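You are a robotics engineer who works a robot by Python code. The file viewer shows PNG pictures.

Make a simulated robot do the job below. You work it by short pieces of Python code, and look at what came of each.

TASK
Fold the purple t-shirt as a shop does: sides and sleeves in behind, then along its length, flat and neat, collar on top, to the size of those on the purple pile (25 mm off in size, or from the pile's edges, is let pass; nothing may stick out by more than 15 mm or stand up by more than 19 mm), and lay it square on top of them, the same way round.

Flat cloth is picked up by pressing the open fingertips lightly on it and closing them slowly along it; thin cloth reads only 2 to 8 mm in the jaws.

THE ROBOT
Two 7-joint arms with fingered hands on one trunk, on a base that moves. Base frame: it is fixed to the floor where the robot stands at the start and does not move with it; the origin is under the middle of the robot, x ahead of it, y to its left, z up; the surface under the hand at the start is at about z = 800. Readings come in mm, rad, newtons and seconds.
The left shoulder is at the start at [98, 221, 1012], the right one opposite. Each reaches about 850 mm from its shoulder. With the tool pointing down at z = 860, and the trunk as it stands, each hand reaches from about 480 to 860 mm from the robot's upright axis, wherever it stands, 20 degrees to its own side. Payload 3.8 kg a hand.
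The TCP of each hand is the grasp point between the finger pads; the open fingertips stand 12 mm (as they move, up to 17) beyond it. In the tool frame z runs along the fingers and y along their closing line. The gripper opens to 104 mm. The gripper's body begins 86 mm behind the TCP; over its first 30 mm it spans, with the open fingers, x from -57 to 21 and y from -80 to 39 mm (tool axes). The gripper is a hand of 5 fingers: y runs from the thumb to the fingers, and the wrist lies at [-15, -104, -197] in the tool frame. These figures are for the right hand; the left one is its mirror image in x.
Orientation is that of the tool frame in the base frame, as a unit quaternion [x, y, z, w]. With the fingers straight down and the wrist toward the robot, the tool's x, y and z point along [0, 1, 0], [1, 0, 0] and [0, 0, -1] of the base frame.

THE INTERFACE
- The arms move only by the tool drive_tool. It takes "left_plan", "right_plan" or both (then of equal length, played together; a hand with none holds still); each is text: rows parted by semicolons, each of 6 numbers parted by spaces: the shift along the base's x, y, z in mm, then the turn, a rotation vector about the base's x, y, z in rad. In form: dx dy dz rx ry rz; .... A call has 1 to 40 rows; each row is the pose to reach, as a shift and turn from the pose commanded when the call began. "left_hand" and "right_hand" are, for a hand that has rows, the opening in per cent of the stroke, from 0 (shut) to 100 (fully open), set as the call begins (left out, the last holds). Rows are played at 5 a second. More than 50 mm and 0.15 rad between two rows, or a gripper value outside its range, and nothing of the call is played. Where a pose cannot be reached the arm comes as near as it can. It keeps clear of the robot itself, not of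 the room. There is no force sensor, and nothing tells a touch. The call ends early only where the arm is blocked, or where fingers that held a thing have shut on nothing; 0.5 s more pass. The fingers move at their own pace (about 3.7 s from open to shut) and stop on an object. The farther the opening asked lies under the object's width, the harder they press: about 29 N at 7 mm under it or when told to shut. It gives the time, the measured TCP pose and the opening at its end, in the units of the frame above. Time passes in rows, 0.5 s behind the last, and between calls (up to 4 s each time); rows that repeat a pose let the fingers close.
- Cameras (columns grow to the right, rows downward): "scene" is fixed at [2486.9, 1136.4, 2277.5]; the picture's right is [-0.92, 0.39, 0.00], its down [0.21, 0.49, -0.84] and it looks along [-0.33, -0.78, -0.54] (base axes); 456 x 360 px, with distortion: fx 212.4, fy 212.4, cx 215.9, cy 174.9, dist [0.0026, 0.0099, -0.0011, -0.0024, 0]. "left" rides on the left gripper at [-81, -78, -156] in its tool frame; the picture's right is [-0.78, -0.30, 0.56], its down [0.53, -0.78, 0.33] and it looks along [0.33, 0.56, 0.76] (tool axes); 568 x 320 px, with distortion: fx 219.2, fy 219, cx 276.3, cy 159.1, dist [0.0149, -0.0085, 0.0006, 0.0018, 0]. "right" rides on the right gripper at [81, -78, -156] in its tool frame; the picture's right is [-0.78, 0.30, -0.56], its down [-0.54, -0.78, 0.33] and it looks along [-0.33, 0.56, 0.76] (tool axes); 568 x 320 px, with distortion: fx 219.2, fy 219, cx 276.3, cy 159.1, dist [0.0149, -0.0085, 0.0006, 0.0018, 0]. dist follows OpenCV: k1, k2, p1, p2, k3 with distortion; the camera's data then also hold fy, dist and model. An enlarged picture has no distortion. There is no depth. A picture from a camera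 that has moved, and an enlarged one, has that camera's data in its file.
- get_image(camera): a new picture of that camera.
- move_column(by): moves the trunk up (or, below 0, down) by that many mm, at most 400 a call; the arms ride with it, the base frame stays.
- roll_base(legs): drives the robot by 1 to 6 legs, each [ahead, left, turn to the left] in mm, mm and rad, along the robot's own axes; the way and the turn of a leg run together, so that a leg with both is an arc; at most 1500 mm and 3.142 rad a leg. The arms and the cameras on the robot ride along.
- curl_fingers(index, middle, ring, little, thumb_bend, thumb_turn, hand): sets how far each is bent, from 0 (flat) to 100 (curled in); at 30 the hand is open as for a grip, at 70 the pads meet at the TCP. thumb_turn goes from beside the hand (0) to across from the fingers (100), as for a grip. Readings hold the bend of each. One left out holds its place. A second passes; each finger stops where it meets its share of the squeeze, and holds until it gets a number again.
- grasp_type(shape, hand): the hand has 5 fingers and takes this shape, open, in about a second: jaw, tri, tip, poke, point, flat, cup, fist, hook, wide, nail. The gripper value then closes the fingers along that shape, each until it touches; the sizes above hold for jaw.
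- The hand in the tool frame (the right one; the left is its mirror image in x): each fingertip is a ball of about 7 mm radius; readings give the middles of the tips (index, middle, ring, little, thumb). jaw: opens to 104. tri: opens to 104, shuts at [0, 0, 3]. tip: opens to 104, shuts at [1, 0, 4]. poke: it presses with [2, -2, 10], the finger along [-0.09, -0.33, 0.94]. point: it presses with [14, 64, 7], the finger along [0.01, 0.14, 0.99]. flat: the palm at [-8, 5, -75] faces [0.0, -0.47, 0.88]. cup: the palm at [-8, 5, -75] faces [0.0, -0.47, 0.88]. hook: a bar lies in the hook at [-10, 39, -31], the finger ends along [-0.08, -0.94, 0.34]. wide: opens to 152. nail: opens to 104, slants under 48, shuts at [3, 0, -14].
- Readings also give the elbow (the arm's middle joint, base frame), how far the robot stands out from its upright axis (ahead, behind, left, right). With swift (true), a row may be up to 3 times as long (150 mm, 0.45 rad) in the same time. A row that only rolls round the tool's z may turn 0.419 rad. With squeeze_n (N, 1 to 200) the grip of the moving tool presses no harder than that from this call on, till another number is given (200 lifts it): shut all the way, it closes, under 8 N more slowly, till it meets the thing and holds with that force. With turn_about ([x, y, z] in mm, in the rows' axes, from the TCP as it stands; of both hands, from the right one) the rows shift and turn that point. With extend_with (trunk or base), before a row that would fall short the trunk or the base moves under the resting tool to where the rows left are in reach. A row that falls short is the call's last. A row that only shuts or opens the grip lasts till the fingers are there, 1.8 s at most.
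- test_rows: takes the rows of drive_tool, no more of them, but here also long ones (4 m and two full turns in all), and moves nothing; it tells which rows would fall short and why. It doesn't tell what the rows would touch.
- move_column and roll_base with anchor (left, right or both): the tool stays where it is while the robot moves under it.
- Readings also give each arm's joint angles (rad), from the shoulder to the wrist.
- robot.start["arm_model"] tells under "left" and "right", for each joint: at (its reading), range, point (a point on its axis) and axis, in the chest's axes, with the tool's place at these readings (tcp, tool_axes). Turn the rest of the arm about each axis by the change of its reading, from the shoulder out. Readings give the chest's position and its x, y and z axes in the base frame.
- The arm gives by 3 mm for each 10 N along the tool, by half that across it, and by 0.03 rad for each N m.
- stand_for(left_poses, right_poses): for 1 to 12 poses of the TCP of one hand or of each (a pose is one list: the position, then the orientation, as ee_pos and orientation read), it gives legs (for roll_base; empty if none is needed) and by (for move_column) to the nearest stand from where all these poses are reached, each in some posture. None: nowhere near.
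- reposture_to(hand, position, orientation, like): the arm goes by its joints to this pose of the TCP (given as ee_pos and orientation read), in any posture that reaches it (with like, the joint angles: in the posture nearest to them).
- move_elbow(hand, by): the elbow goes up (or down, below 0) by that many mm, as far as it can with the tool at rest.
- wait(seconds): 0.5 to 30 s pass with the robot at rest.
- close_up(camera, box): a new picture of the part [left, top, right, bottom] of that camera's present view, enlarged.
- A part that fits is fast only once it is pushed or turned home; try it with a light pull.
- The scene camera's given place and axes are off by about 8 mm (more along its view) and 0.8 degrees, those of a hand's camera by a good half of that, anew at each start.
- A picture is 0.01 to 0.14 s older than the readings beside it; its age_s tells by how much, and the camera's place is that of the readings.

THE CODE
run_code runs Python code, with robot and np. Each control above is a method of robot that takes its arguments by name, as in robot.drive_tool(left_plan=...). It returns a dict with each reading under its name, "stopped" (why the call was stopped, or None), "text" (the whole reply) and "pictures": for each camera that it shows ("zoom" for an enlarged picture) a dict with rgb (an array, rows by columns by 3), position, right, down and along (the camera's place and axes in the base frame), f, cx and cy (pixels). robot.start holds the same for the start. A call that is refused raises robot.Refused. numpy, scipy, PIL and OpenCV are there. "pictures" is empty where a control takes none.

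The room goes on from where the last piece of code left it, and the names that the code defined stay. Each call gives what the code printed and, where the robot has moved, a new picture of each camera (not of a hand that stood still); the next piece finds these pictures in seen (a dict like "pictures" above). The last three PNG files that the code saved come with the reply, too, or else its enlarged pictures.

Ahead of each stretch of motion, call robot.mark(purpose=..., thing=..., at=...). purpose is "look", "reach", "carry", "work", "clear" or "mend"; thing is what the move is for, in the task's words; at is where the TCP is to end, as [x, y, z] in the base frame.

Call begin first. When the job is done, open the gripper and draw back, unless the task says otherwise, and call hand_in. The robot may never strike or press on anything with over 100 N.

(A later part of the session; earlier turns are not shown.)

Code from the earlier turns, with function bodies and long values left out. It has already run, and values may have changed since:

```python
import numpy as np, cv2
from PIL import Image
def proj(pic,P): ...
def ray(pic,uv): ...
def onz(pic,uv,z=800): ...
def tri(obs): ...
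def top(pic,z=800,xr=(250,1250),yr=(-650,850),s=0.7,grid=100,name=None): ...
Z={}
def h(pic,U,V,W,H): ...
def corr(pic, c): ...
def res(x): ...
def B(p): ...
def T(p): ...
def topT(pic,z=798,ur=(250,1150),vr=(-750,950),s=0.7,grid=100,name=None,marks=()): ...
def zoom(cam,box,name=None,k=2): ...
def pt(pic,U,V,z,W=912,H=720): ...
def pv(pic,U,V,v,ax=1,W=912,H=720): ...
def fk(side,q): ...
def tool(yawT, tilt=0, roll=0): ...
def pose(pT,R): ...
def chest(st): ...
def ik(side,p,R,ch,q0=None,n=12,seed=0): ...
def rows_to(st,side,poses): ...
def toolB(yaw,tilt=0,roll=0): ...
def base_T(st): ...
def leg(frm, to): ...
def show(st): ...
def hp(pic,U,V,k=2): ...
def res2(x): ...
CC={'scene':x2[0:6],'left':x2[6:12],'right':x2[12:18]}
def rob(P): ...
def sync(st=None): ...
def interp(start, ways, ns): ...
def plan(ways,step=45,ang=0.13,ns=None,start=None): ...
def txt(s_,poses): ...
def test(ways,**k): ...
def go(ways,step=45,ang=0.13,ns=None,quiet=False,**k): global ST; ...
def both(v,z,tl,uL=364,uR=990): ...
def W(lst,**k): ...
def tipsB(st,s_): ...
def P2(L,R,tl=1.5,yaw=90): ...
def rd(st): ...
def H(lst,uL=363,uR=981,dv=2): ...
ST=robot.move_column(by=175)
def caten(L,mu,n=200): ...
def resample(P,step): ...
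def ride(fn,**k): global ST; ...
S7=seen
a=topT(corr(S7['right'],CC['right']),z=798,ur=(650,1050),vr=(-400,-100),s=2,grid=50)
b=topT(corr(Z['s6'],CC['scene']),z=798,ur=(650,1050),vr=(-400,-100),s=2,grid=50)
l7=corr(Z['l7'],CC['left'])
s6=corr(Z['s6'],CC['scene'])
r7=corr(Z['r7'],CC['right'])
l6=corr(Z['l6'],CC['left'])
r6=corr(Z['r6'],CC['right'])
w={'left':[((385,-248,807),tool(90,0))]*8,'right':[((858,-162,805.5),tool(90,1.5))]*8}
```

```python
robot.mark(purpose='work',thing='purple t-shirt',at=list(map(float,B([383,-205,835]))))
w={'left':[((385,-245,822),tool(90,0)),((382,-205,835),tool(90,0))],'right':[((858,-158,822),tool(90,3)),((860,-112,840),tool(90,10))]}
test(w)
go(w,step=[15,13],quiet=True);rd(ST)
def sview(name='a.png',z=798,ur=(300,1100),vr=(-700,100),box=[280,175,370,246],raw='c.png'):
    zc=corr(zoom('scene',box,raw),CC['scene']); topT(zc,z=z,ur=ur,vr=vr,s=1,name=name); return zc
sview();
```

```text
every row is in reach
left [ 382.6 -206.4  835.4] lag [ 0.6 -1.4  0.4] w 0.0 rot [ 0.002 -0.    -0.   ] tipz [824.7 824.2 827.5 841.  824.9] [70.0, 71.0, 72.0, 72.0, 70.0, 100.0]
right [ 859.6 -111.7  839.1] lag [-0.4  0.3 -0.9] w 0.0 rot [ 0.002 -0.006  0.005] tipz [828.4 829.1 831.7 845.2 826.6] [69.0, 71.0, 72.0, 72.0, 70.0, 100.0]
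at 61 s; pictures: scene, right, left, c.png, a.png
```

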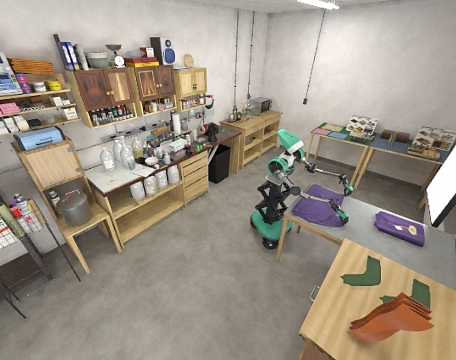

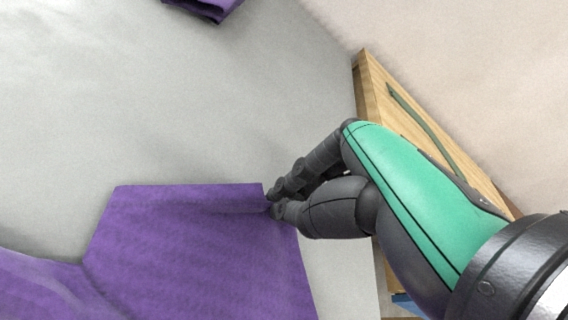

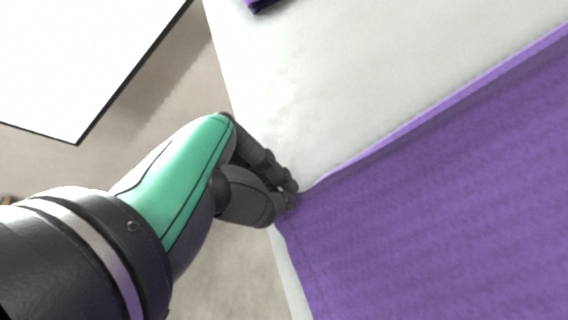

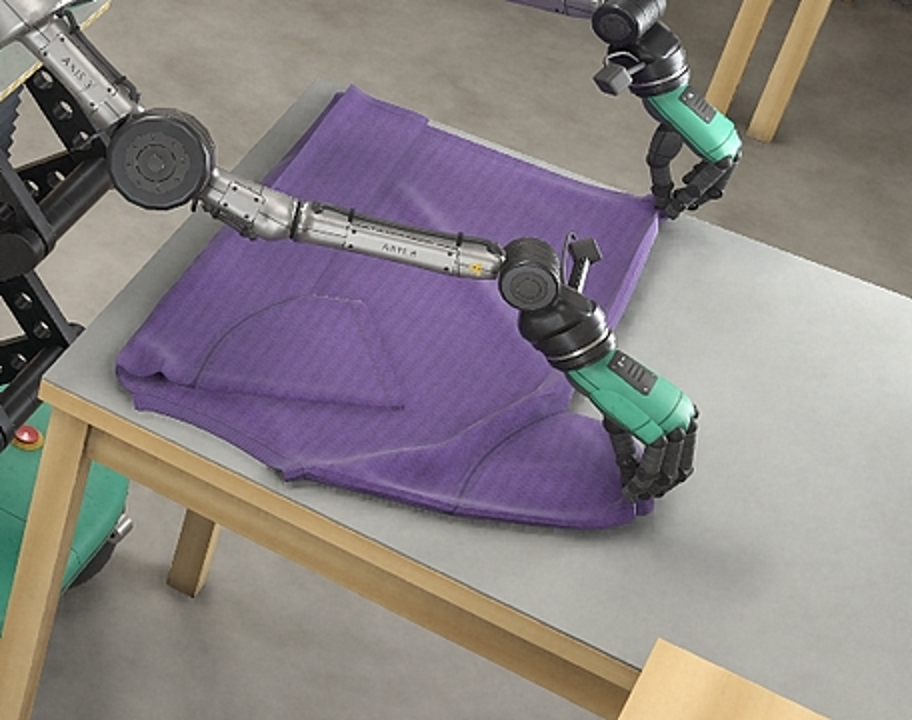

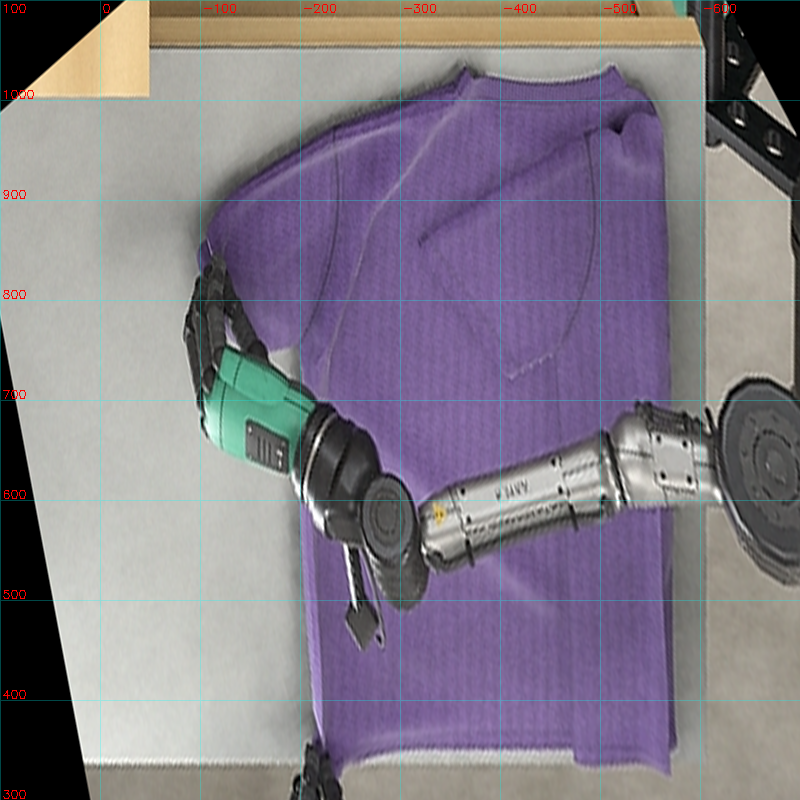

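```python
def arc(v0,z0,v1,z1,apex,n,p=1.35,nose=None):
    # superellipse-like arch from (v0,z0) over the nose to (v1,z1)
    out=[]
    for i in range(1,n+1):
        t=i/n; c=np.cos(np.pi*t); s_=np.sin(np.pi*t)
        k=(abs(c)**p+s_**p)**(-1/p); x=c*k; y=s_*k
        if x>=0: out.append((nose+(v0-nose)*x, z0+(apex-z0)*y))
        else: out.append((nose+(nose-v1)*x, z1+(apex-z1)*y))
    return np.array(out)
n=20
aB=arc(-112,840,-468,828,800+172,n,nose=-298);aA=arc(-205,835,-392,828,800+92,n,nose=-306)
tl=np.linspace(5,35,n)
w={'left':[((382,v,z),tool(90,t)) for (v,z),t in zip(aA,tl)],'right':[((860,v,z),tool(90,max(t,10))) for (v,z),t in zip(aB,tl)]}
print(aA.round(0).tolist(),aB.round(0).tolist())
w2={k:v+[((v[-1][0][0],v[-1][0][1]-50,845),tool(90,35))] for k,v in w.items()}
test(w2);
```

```text
[[-211.0, 844.0], [-219.0, 851.0], [-227.0, 858.0], [-236.0, 864.0], [-246.0, 869.0], [-255.0, 874.0], [-266.0, 879.0], [-278.0, 884.0], [-291.0, 889.0], [-306.0, 892.0], [-319.0, 888.0], [-330.0, 883.0], [-340.0, 878.0], [-349.0, 872.0], [-357.0, 866.0], [-365.0, 860.0], [-373.0, 853.0], [-380.0, 846.0], [-387.0, 838.0], [-392.0, 828.0]] [[-123.0, 860.0], [-137.0, 877.0], [-153.0, 892.0], [-170.0, 906.0], [-187.0, 919.0], [-205.0, 931.0], [-224.0, 943.0], [-246.0, 954.0], [-270.0, 964.0], [-298.0, 972.0], [-323.0, 964.0], [-346.0, 952.0], [-365.0, 940.0], [-383.0, 927.0], [-400.0, 914.0], [-415.0, 900.0], [-430.0, 885.0], [-445.0, 868.0], [-458.0, 849.0], [-468.0, 828.0]]
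every row is in reach
at 65 s; pictures: scene
```

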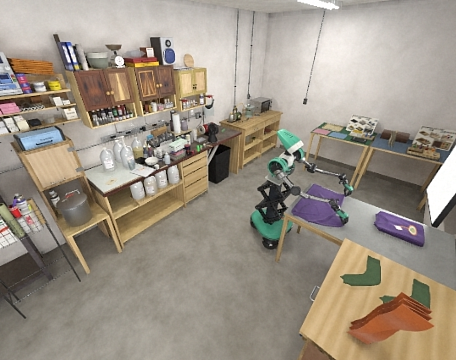

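```python
robot.mark(purpose='work',thing='purple t-shirt',at=list(map(float,B([382,-392,828]))))
go({k:v[:18] for k,v in w.items()},ns=[1]*18,quiet=True);rd(ST);show(ST)
sview();
```

```text
left [ 382.7 -381.4  847.2] lag [ 0.7 -1.2  1.2] w 0.0 rot [0.004 0.    0.001] tipz [837.9 836.7 839.  852.4 832.9] [70.0, 71.0, 72.0, 72.0, 70.0, 100.0]
right [ 860.  -444.6  867.7] lag [-0.   0.1 -0.7] w 0.0 rot [ 0.     0.002 -0.001] tipz [858.6 858.9 860.  872.5 854.6] [69.0, 70.0, 72.0, 72.0, 70.0, 100.0]
stopped: None t 69.3 base [ 702.  -858.6   89.7] trunk [-259.0, 197.0] chest [ 702. -857. 1187.] out [500.0, 370.0, 450.0, 460.0]
left T [ 382.7 -381.4  847.2] w 0.0 q [-0.37, 0.574, 0.15, 2.149, 0.18, -0.496, 0.429] elb [ 318. -900.  954.]
right T [ 860.  -444.6  867.7] w 0.0 q [-0.288, 0.632, -0.419, 2.417, -0.557, -0.904, 0.988] elb [1086. -889.  949.]
at 69 s; pictures: scene, right, left, c.png, a.png
```

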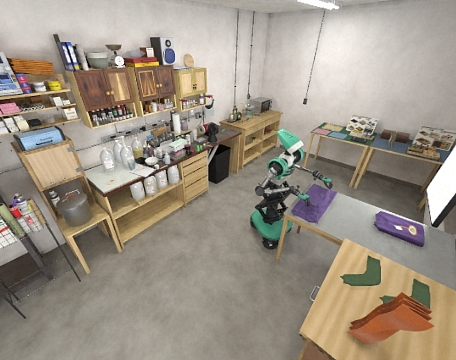

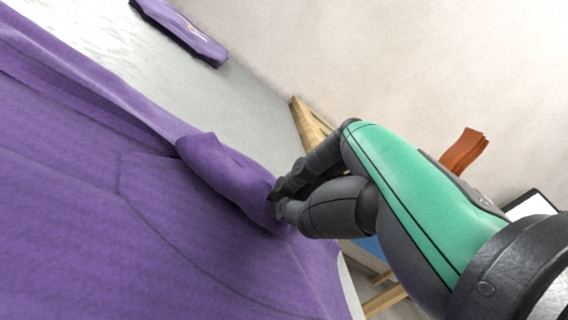

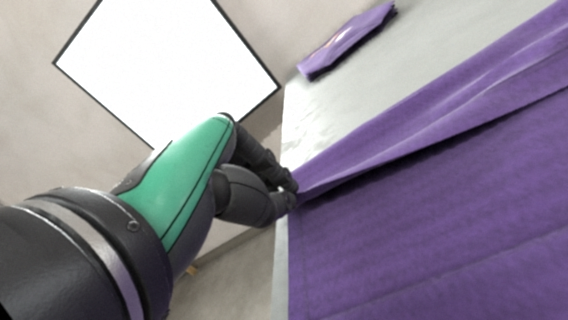

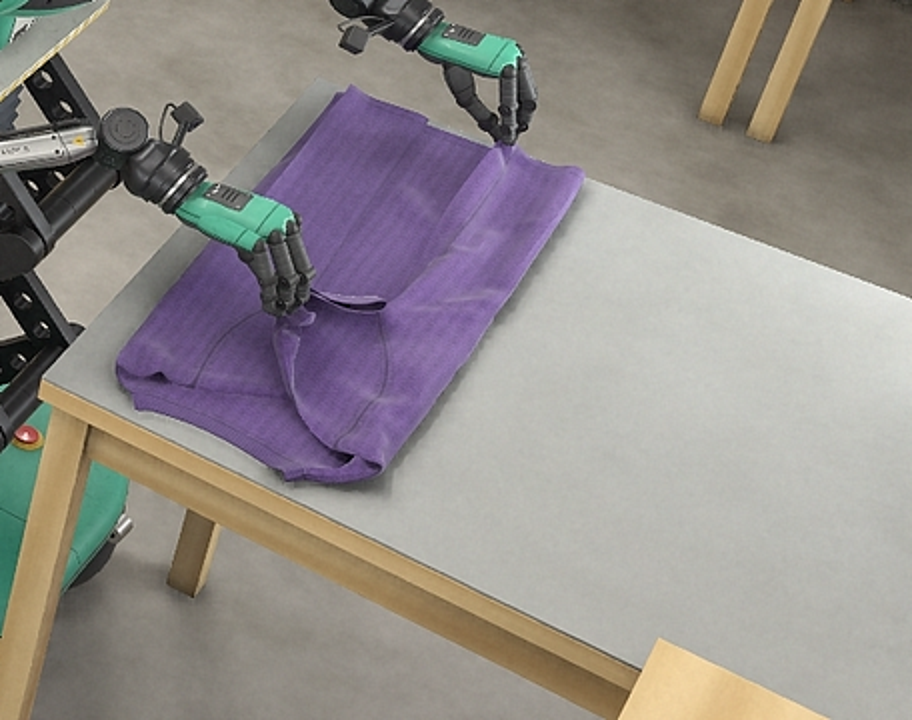

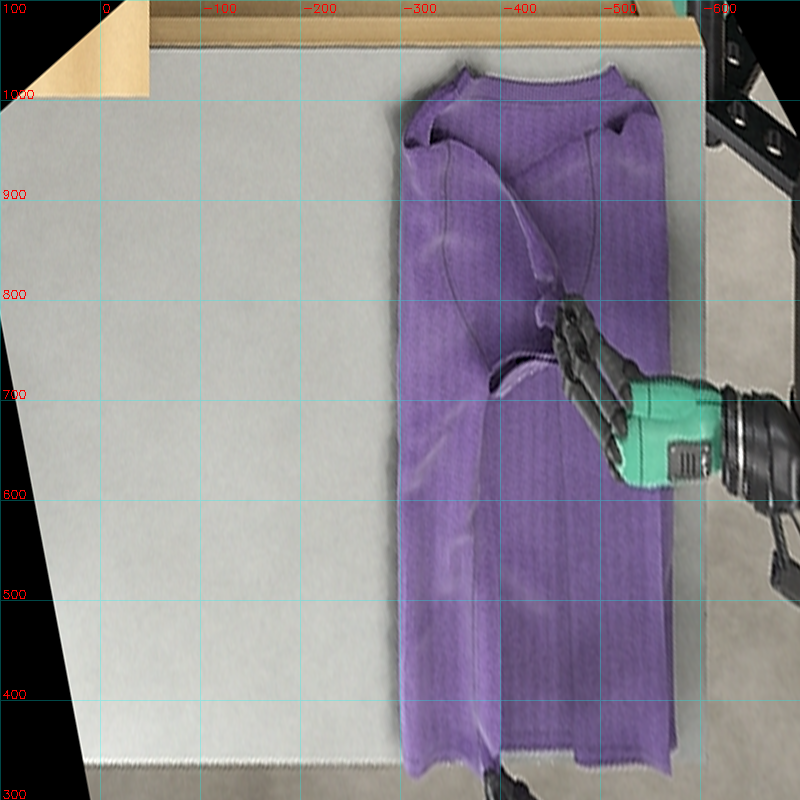

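```python
Z['s8']=zoom('scene',[296,195,334,225],'a.png');Z['r8']=zoom('right',[110,90,330,260],'b.png');Z['l8']=zoom('left',[280,0,568,250],'c.png')
```

```text
at 74 s; pictures: a.png, b.png, c.png
```

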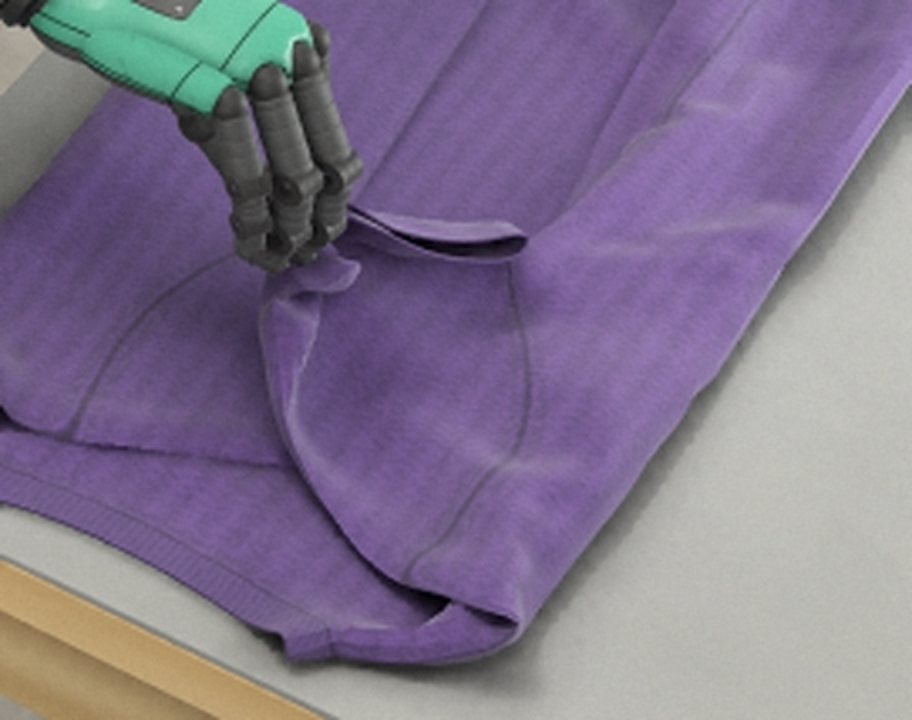

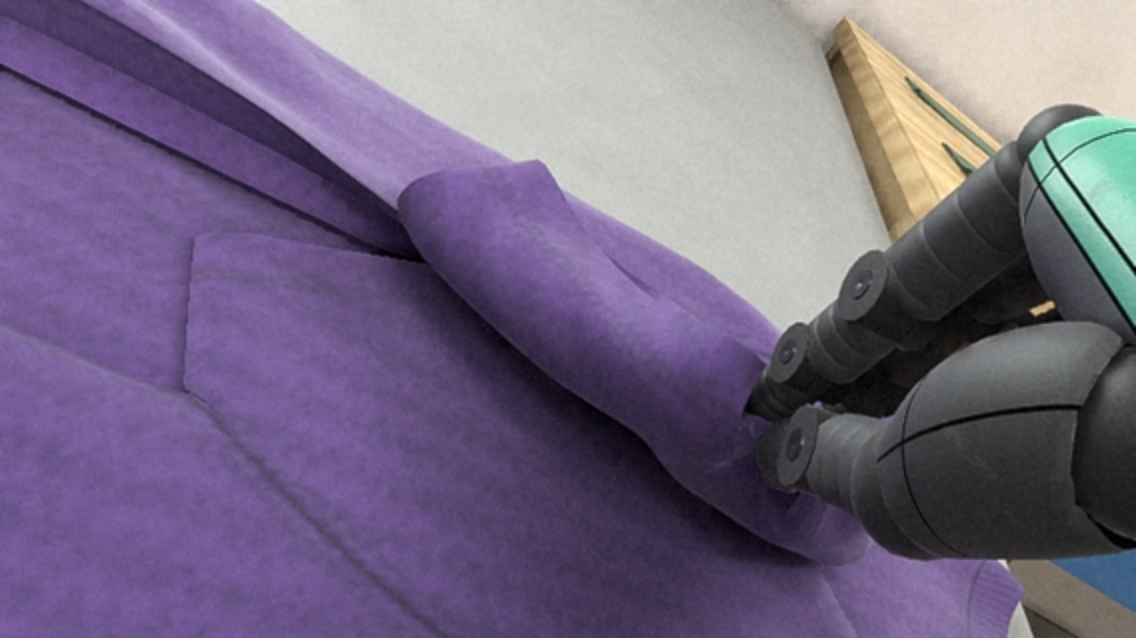

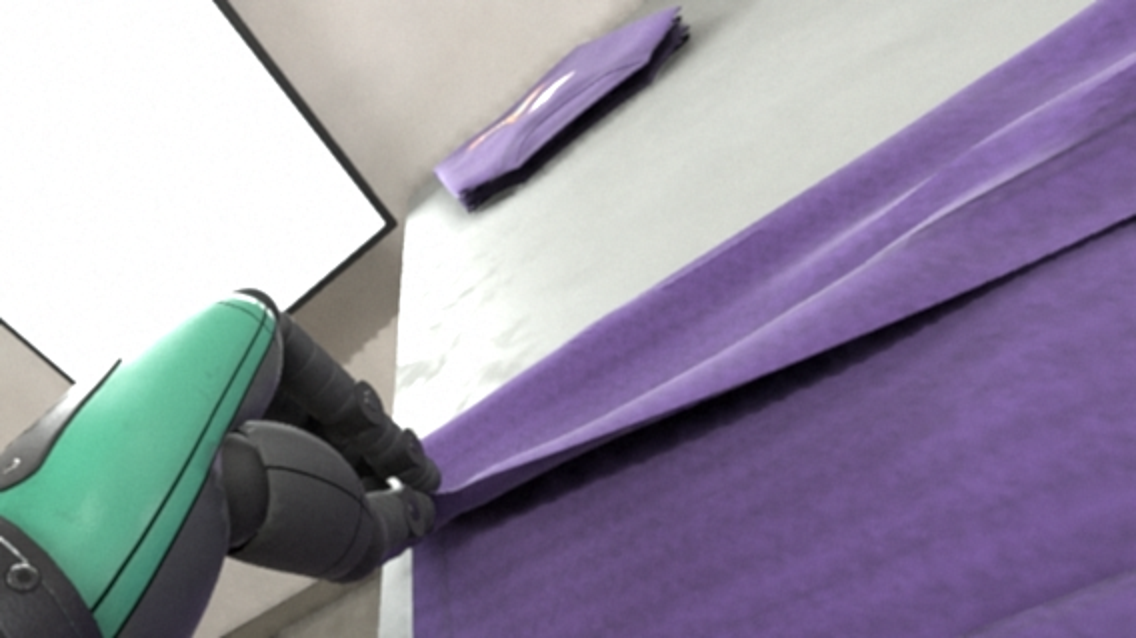

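```python
w={'left':[((382,-388,837),tool(90,34)),((382,-394,827),tool(90,36))],'right':[((861,-462,849),tool(90,34)),((862,-474,831),tool(90,36))]}
go(w,ns=[1,1],quiet=True)
robot.mark(purpose='clear',thing='purple t-shirt',at=list(map(float,B([382,-440,900]))))
wl=[(382,-394,827,36)]*3+[(382,-404,828,36),(382,-420,834,36),(382,-435,850,34),(382,-438,880,25),(382,-425,915,12)]
wr=[(862,-474,831,36)]*3+[(862,-484,832,36),(862,-500,838,36),(864,-513,852,34),(868,-505,880,22),(875,-470,905,10)]
def WW(wl,wr,yaw=90): return {'left':[(e[:3],tool(e[4] if len(e)>4 else yaw,e[3])) for e in wl],'right':[(e[:3],tool(e[4] if len(e)>4 else yaw,e[3])) for e in wr]}
test(WW(wl,wr));
```

```text
right hand would fall short: row 7, 8 (row 7: joint 4 at its end (1 is at the shoulder); short by 27.0 mm and 0.192 rad; the last pose is in reach with the trunk moved by 50.0 mm; with extend_with the robot looks for a place from which the rows are in reach)
at 79 s; pictures: scene, right, left
```

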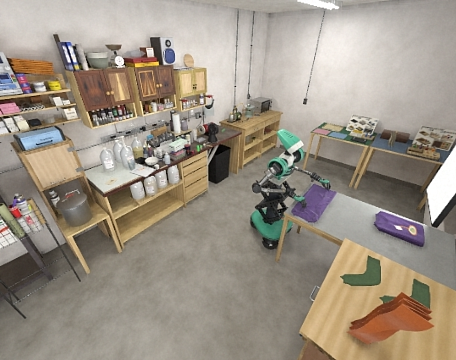

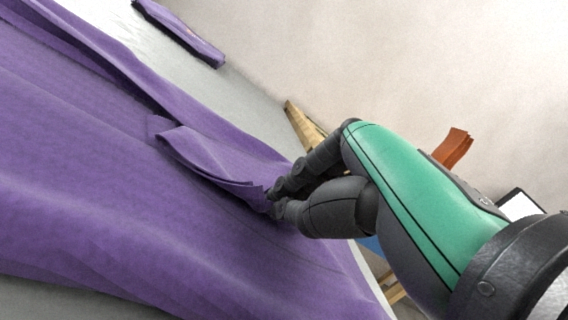

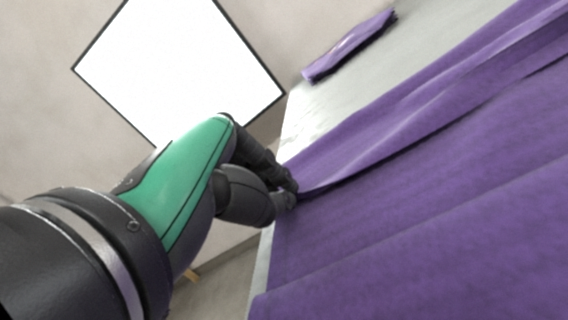

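```python
go(WW(wl[:6],wr[:6]),ns=[1]*6,quiet=True,left_hand=30,right_hand=30);rd(ST)
ride(robot.move_column,by=80)
Z['s9']=sview(box=[284,178,360,238]);
```

```text
left [ 382.4 -436.4  850.3] lag [ 0.4 -1.4  0.3] w 34.2 rot [0.002 0.003 0.002] tipz [852.4 853.3 855.6 867.2 828.1] [58.0, 58.0, 58.0, 58.0, 57.0, 100.0]
right [ 863.7 -513.6  852.3] lag [-0.3 -0.6  0.3] w 33.6 rot [-0.004 -0.002 -0.   ] tipz [854.6 854.4 857.7 869.4 829. ] [58.0, 58.0, 58.0, 58.0, 57.0, 100.0]
stopped: None t 83.9 base [ 702.  -858.6   89.7] trunk [-339.0, 117.0] chest [ 702. -877. 1268.] out [460.0, 370.0, 420.0, 340.0]
left T [ 382.6 -436.7  929.7] w 34.2 q [-0.586, 0.456, 0.234, 2.229, 0.23, -0.4, 0.291] elb [ 345. -963. 1039.]
right T [ 863.6 -513.3  931. ] w 33.6 q [-0.766, 0.192, -0.22, 2.454, -0.625, -0.482, 0.63] elb [  971. -1025.  1046.]
[]
at 84 s; pictures: scene, right, left, c.png, a.png
```

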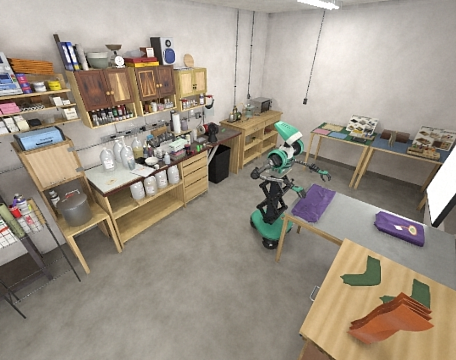

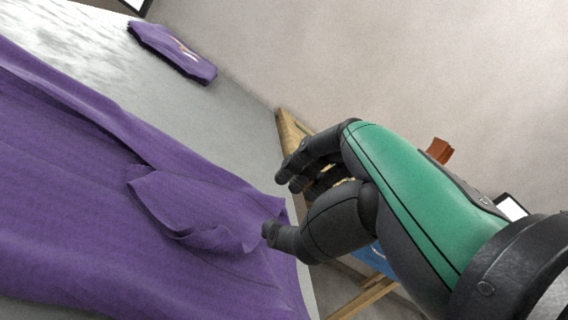

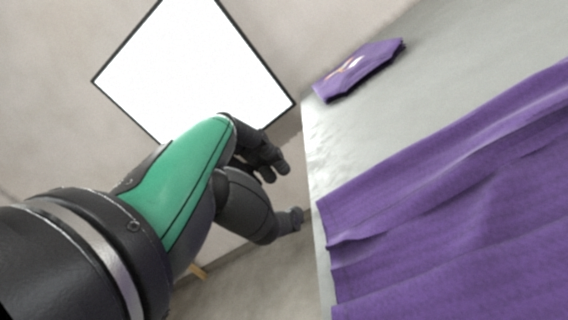

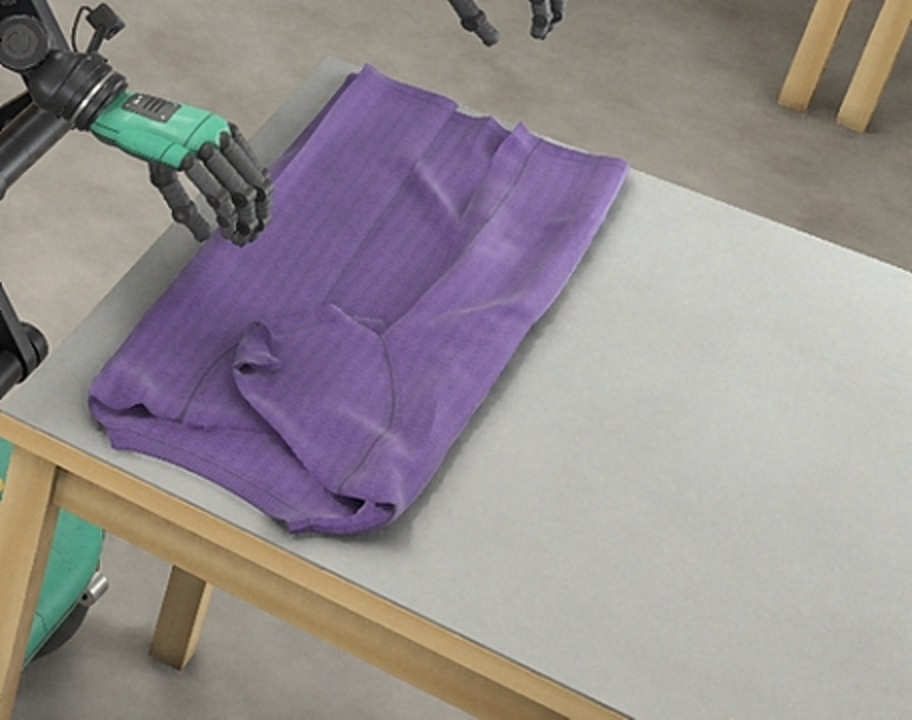

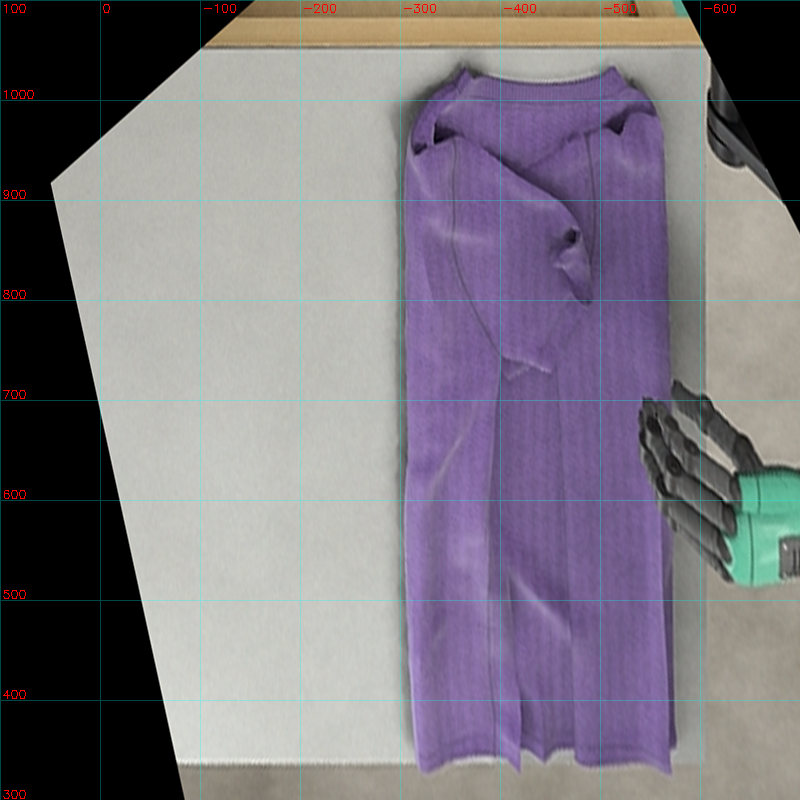

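```python
Z['s9b']=zoom('scene',[290,200,334,235],'a.png');Z['r9']=zoom('right',[110,150,330,320],'b.png');Z['l9']=zoom('left',[290,150,568,320],'c.png')
```

```text
at 84 s; pictures: a.png, b.png, c.png
```

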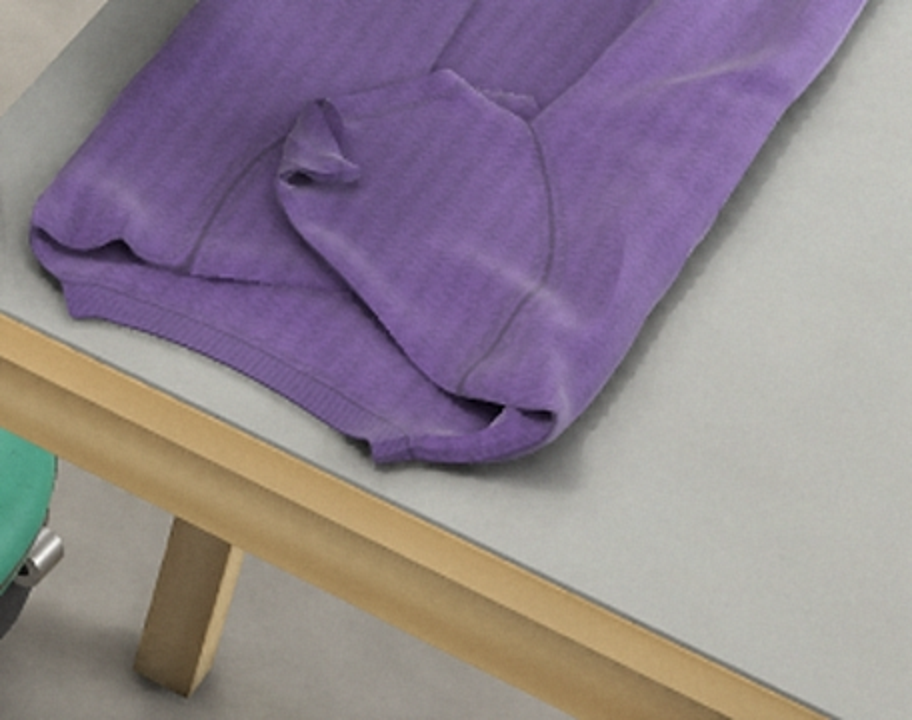

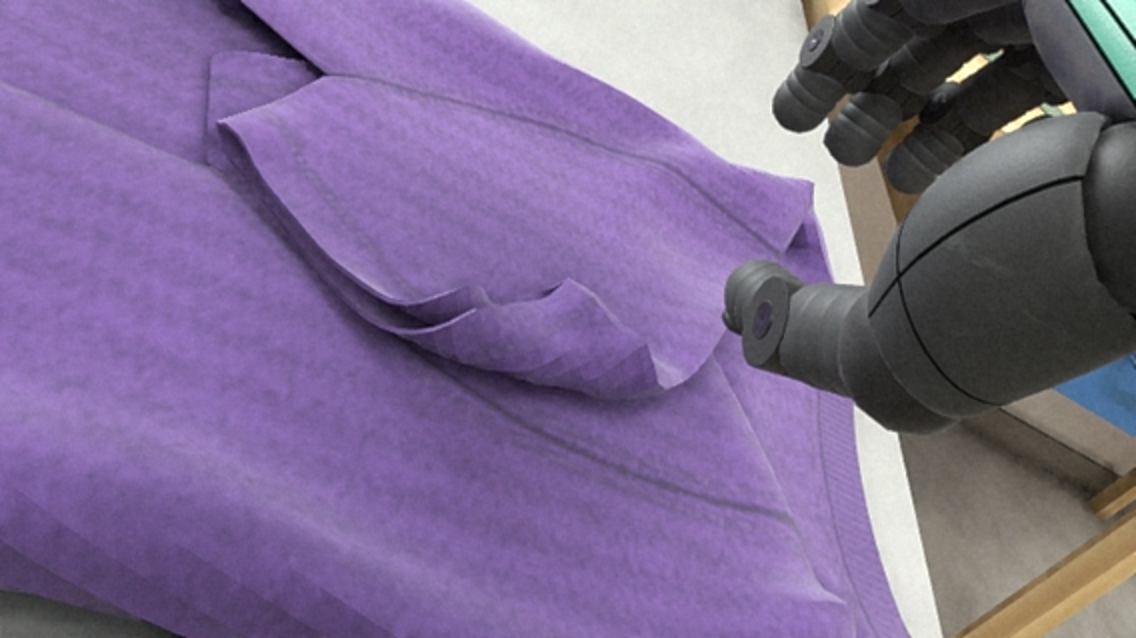

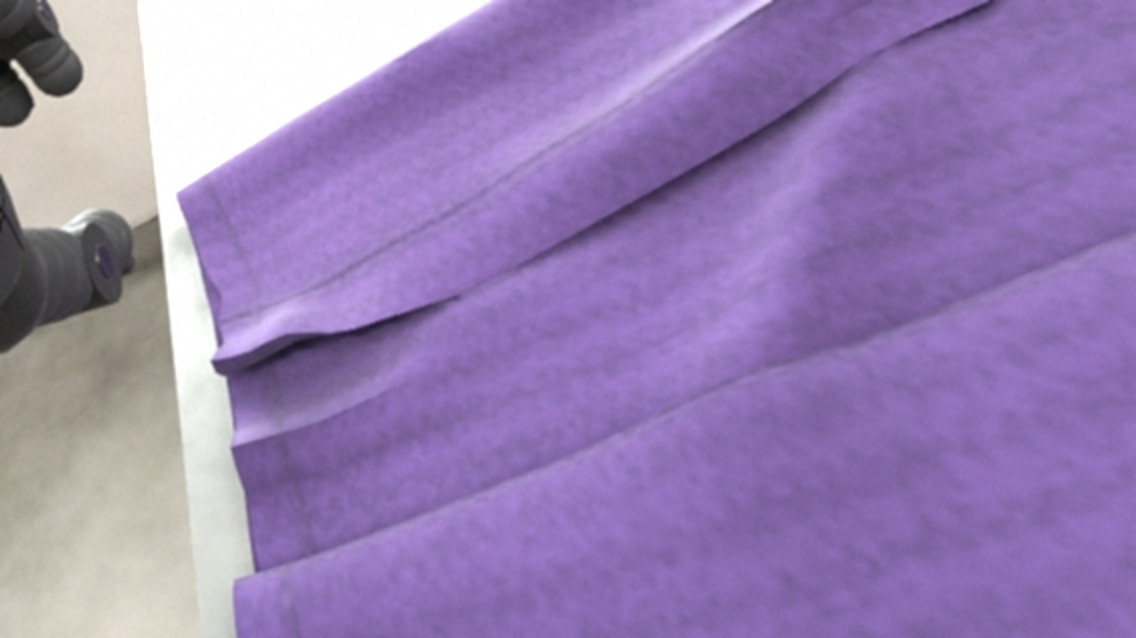

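```python
s9=Z['s9'];sb=corr(Z['s9b'],CC['scene']);r9=corr(Z['r9'],CC['right']);l9=corr(Z['l9'],CC['left'])
for nm,o in dict(tip=[(r9,hp(0,569,279)),(sb,hp(0,358,178))],curl=[(r9,hp(0,473,300)),(sb,hp(0,322,100))],low=[(r9,hp(0,219,122)),(sb,hp(0,447,70))],arm=[(r9,hp(0,326,75)),(sb,hp(0,530,122))],loopF=[(r9,hp(0,812,182)),(sb,hp(0,555,412))],shF=[(r9,hp(0,785,252)),(sb,hp(0,459,388))],loopN=[(r9,hp(0,843,602)),(sb,hp(0,120,238))],
  hemF=[(l9,hp(0,178,195)),(s9,hp(0,626,159))],hemtip=[(l9,hp(0,212,361)),(s9,hp(0,520,122))],hemw=[(l9,hp(0,232,446)),(s9,hp(0,490,116))],hemN=[(l9,hp(0,235,581)),(s9,hp(0,456,103))]).items():
    P,e=tri(o);print(nm,T(P).round(0),np.round(e,1))
```

```text
tip [ 861. -444.  813.] [1.4 1.4]
curl [ 829. -479.  823.] [0.1 0.1]
low [ 742. -446.  807.] [0.1 0.1]
arm [ 755. -399.  806.] [1.1 1.1]
loopF [ 977. -308.  824.] [0.5 0.5]
shF [ 969. -351.  807.] [0.5 0.5]
loopN [ 979. -513.  810.] [2. 2.]
hemF [ 357. -317.  820.] [2.5 2.5]
hemtip [ 364. -411.  824.] [4. 4.]
hemw [ 364. -437.  818.] [4.2 4.2]
hemN [ 357. -471.  814.] [4.4 4.4]
at 84 s; pictures: none, as the robot has not moved
```

```python
robot.mark(purpose='work',thing='purple t-shirt',at=list(map(float,B([960,-400,740]))))
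ST=robot.grasp_type(shape='flat',hand='right');ST=robot.grasp_type(shape='flat',hand='left')
print(ST['text'])
Rf=tool(90,28)
for s_ in ('left','right'): print(s_,T(np.array(ST[s_+'_fingertips'])@Rf.T).round(1))
print('palm',T(Rf@[-8,5,-75]),'wrist',T(Rf@[-15,-104,-197]))
zoom('scene',[280,160,356,220],'a.png');p=robot.get_image(camera='right')['pictures']['right'];Image.fromarray(p['rgb']).resize((1136,640)).save('b.png')
```

```text
t: 85.7
left_ee_pos: [530.1, -237.8, 931.0]
left_orientation: [-0.203, 0.933, 0.29, -0.063]
left_width: 96.0
left_shape: flat
left_bend: [1.0, 1.0, 6.0, 10.0, 33.0, 13.0]
left_fingertips: [[-12.1, 94.8, -22.7], [11.4, 104.0, -17.6], [31.3, 90.6, -17.5], [54.3, 70.3, -30.1], [-46.6, 53.1, -44.3]]
left_joint angles: [-0.586, 0.457, 0.236, 2.232, 0.23, -0.403, 0.291]
left_elbow: [715.1, -732.0, 1039.1]
right_ee_pos: [998.9, -106.9, 932.3]
right_orientation: [-0.206, 0.934, 0.286, -0.061]
right_width: 96.0
right_shape: flat
right_bend: [0.0, 0.0, 0.0, 0.0, 32.0, 0.0]
right_fingertips: [[11.5, 95.7, -24.8], [-11.0, 106.2, -18.8], [-31.6, 98.1, -24.5], [-55.0, 75.8, -36.6], [41.0, 57.0, -47.6]]
right_joint angles: [-0.764, 0.194, -0.22, 2.457, -0.625, -0.483, 0.632]
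right_elbow: [1311.0, -528.1, 1045.8]
trunk travel left (down, up): [-339.0, 117.0]
robot x, y, heading: [995.7, -488.3, 1.995]
stands out: [500.0, 370.0, 420.0, 340.0]
chest position: [1003.2, -505.2, 1267.5]
chest axes: [[-0.4106, 0.911, -0.0382], [-0.9117, -0.4109, 0.0], [-0.0157, 0.0348, 0.9993]]
left [[ 12.1  73.   64.5]
 [-11.4  83.6  64.4]
 [-31.3  71.8  58. ]
 [-54.3  47.9  59.6]
 [ 46.6  26.1  64. ]]
right [[-11.5  72.9  66.8]
 [ 11.   84.9  66.5]
 [ 31.6  75.1  67.7]
 [ 55.   49.7  67.9]
 [-41.   28.   68.8]]
palm [  8.     -30.7956  68.5684] wrist [  15.     -184.3124  125.1156]
at 86 s; pictures: scene, right, left, a.png, b.png
```

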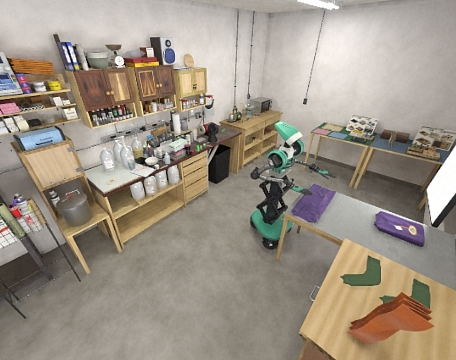

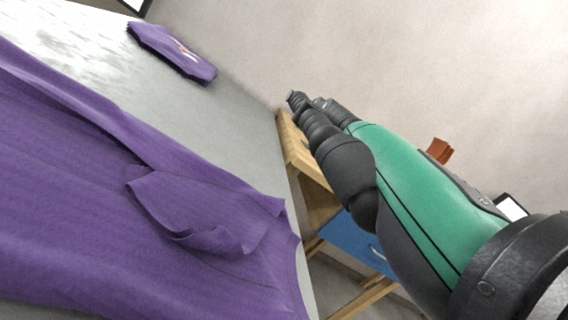

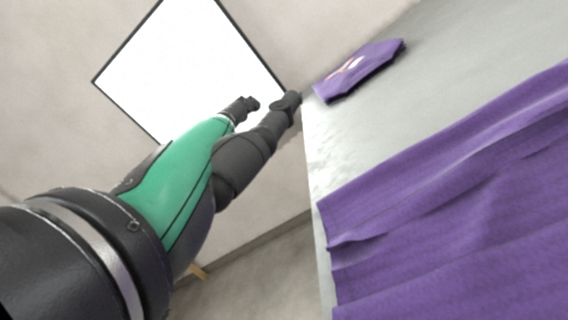

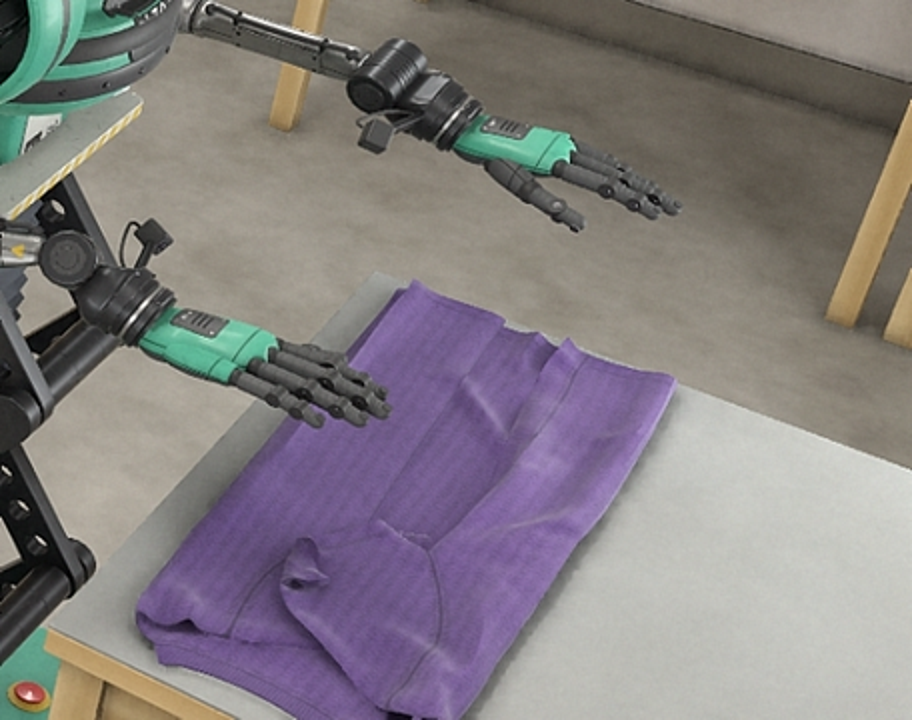

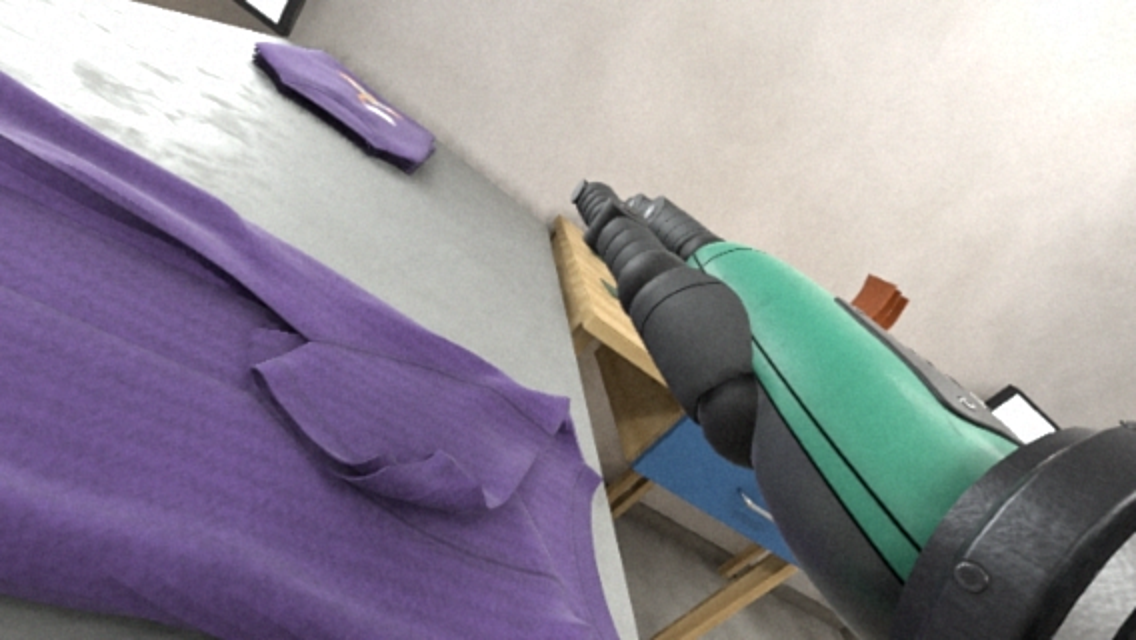

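```python
wl=[(385,-388,800,27),(385,-384,756,27),(385,-383,744,27)];wr=[(965,-380,800,27),(965,-376,752,27),(965,-375,740,27)]
test(WW(wl,wr))
go(WW(wl,wr),step=[40,20,6],quiet=True);rd(ST)
zoom('scene',[284,178,360,238],'a.png');
```

```text
every row is in reach
left [ 385.9 -384.4  746.4] lag [ 0.9 -1.4  2.4] w 96.0 rot [-0.001  0.005 -0.001] tipz [805.2 804.2 804.4 806.4 807.1] [0.0, 0.0, 0.0, 1.0, 70.0, 0.0]
right [ 964.7 -375.4  741.7] lag [-0.3 -0.4  1.7] w 96.0 rot [ 0.     0.003 -0.002] tipz [800.3 799.7 801.  801.6 802.5] [0.0, 0.0, 0.0, 0.0, 32.0, 0.0]
at 89 s; pictures: scene, right, left, a.png
```

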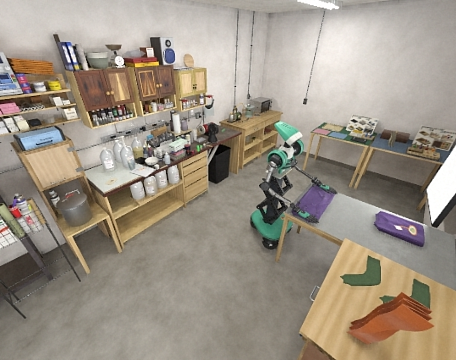

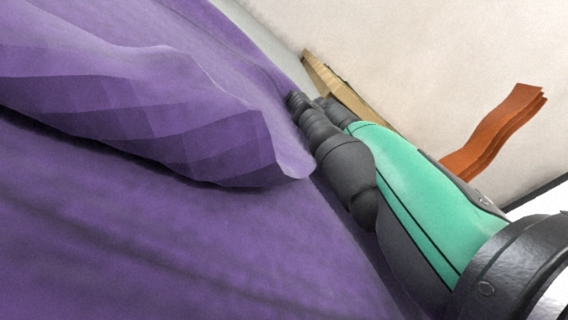

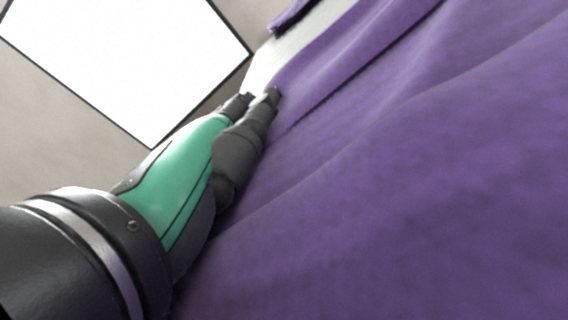

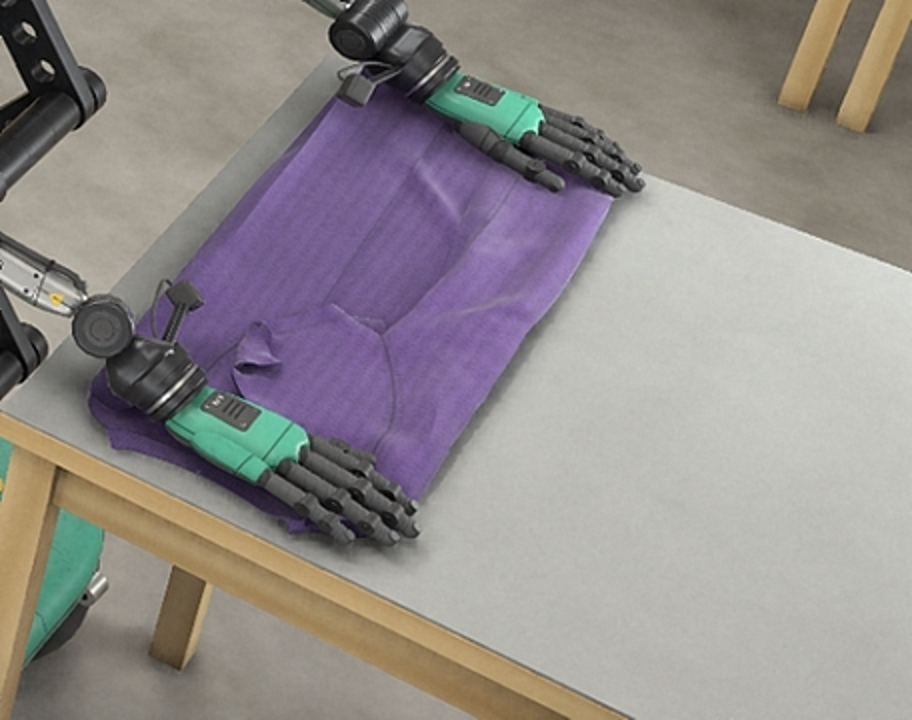

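```python
wl=[(385,-383,770,27),(430,-385,800,27)];wr=[(965,-375,766,27),(920,-400,800,27)]
go(WW(wl,wr),step=[26,40],quiet=True);rd(ST)
Z['s10']=sview(box=[284,178,360,238],raw=None);Z['s10b']=zoom('scene',[290,200,334,235],'b.png');Z['s10c']=zoom('scene',[312,178,356,213],'c.png')
```

```text
left [ 430.  -386.1  801.3] lag [ 0.  -1.1  1.3] w 96.0 rot [-0.006  0.01   0.002] tipz [858.1 858.8 859.1 861.3 860.9] [0.0, 0.0, 0.0, 1.0, 70.0, 0.0]
right [ 920.  -400.1  802.3] lag [ 0.  -0.1  2.3] w 96.0 rot [ 0.     0.004 -0.006] tipz [860.9 860.2 861.6 862.1 863.2] [0.0, 0.0, 0.0, 0.0, 32.0, 0.0]
at 90 s; pictures: scene, right, left, a.png, b.png, c.png
```

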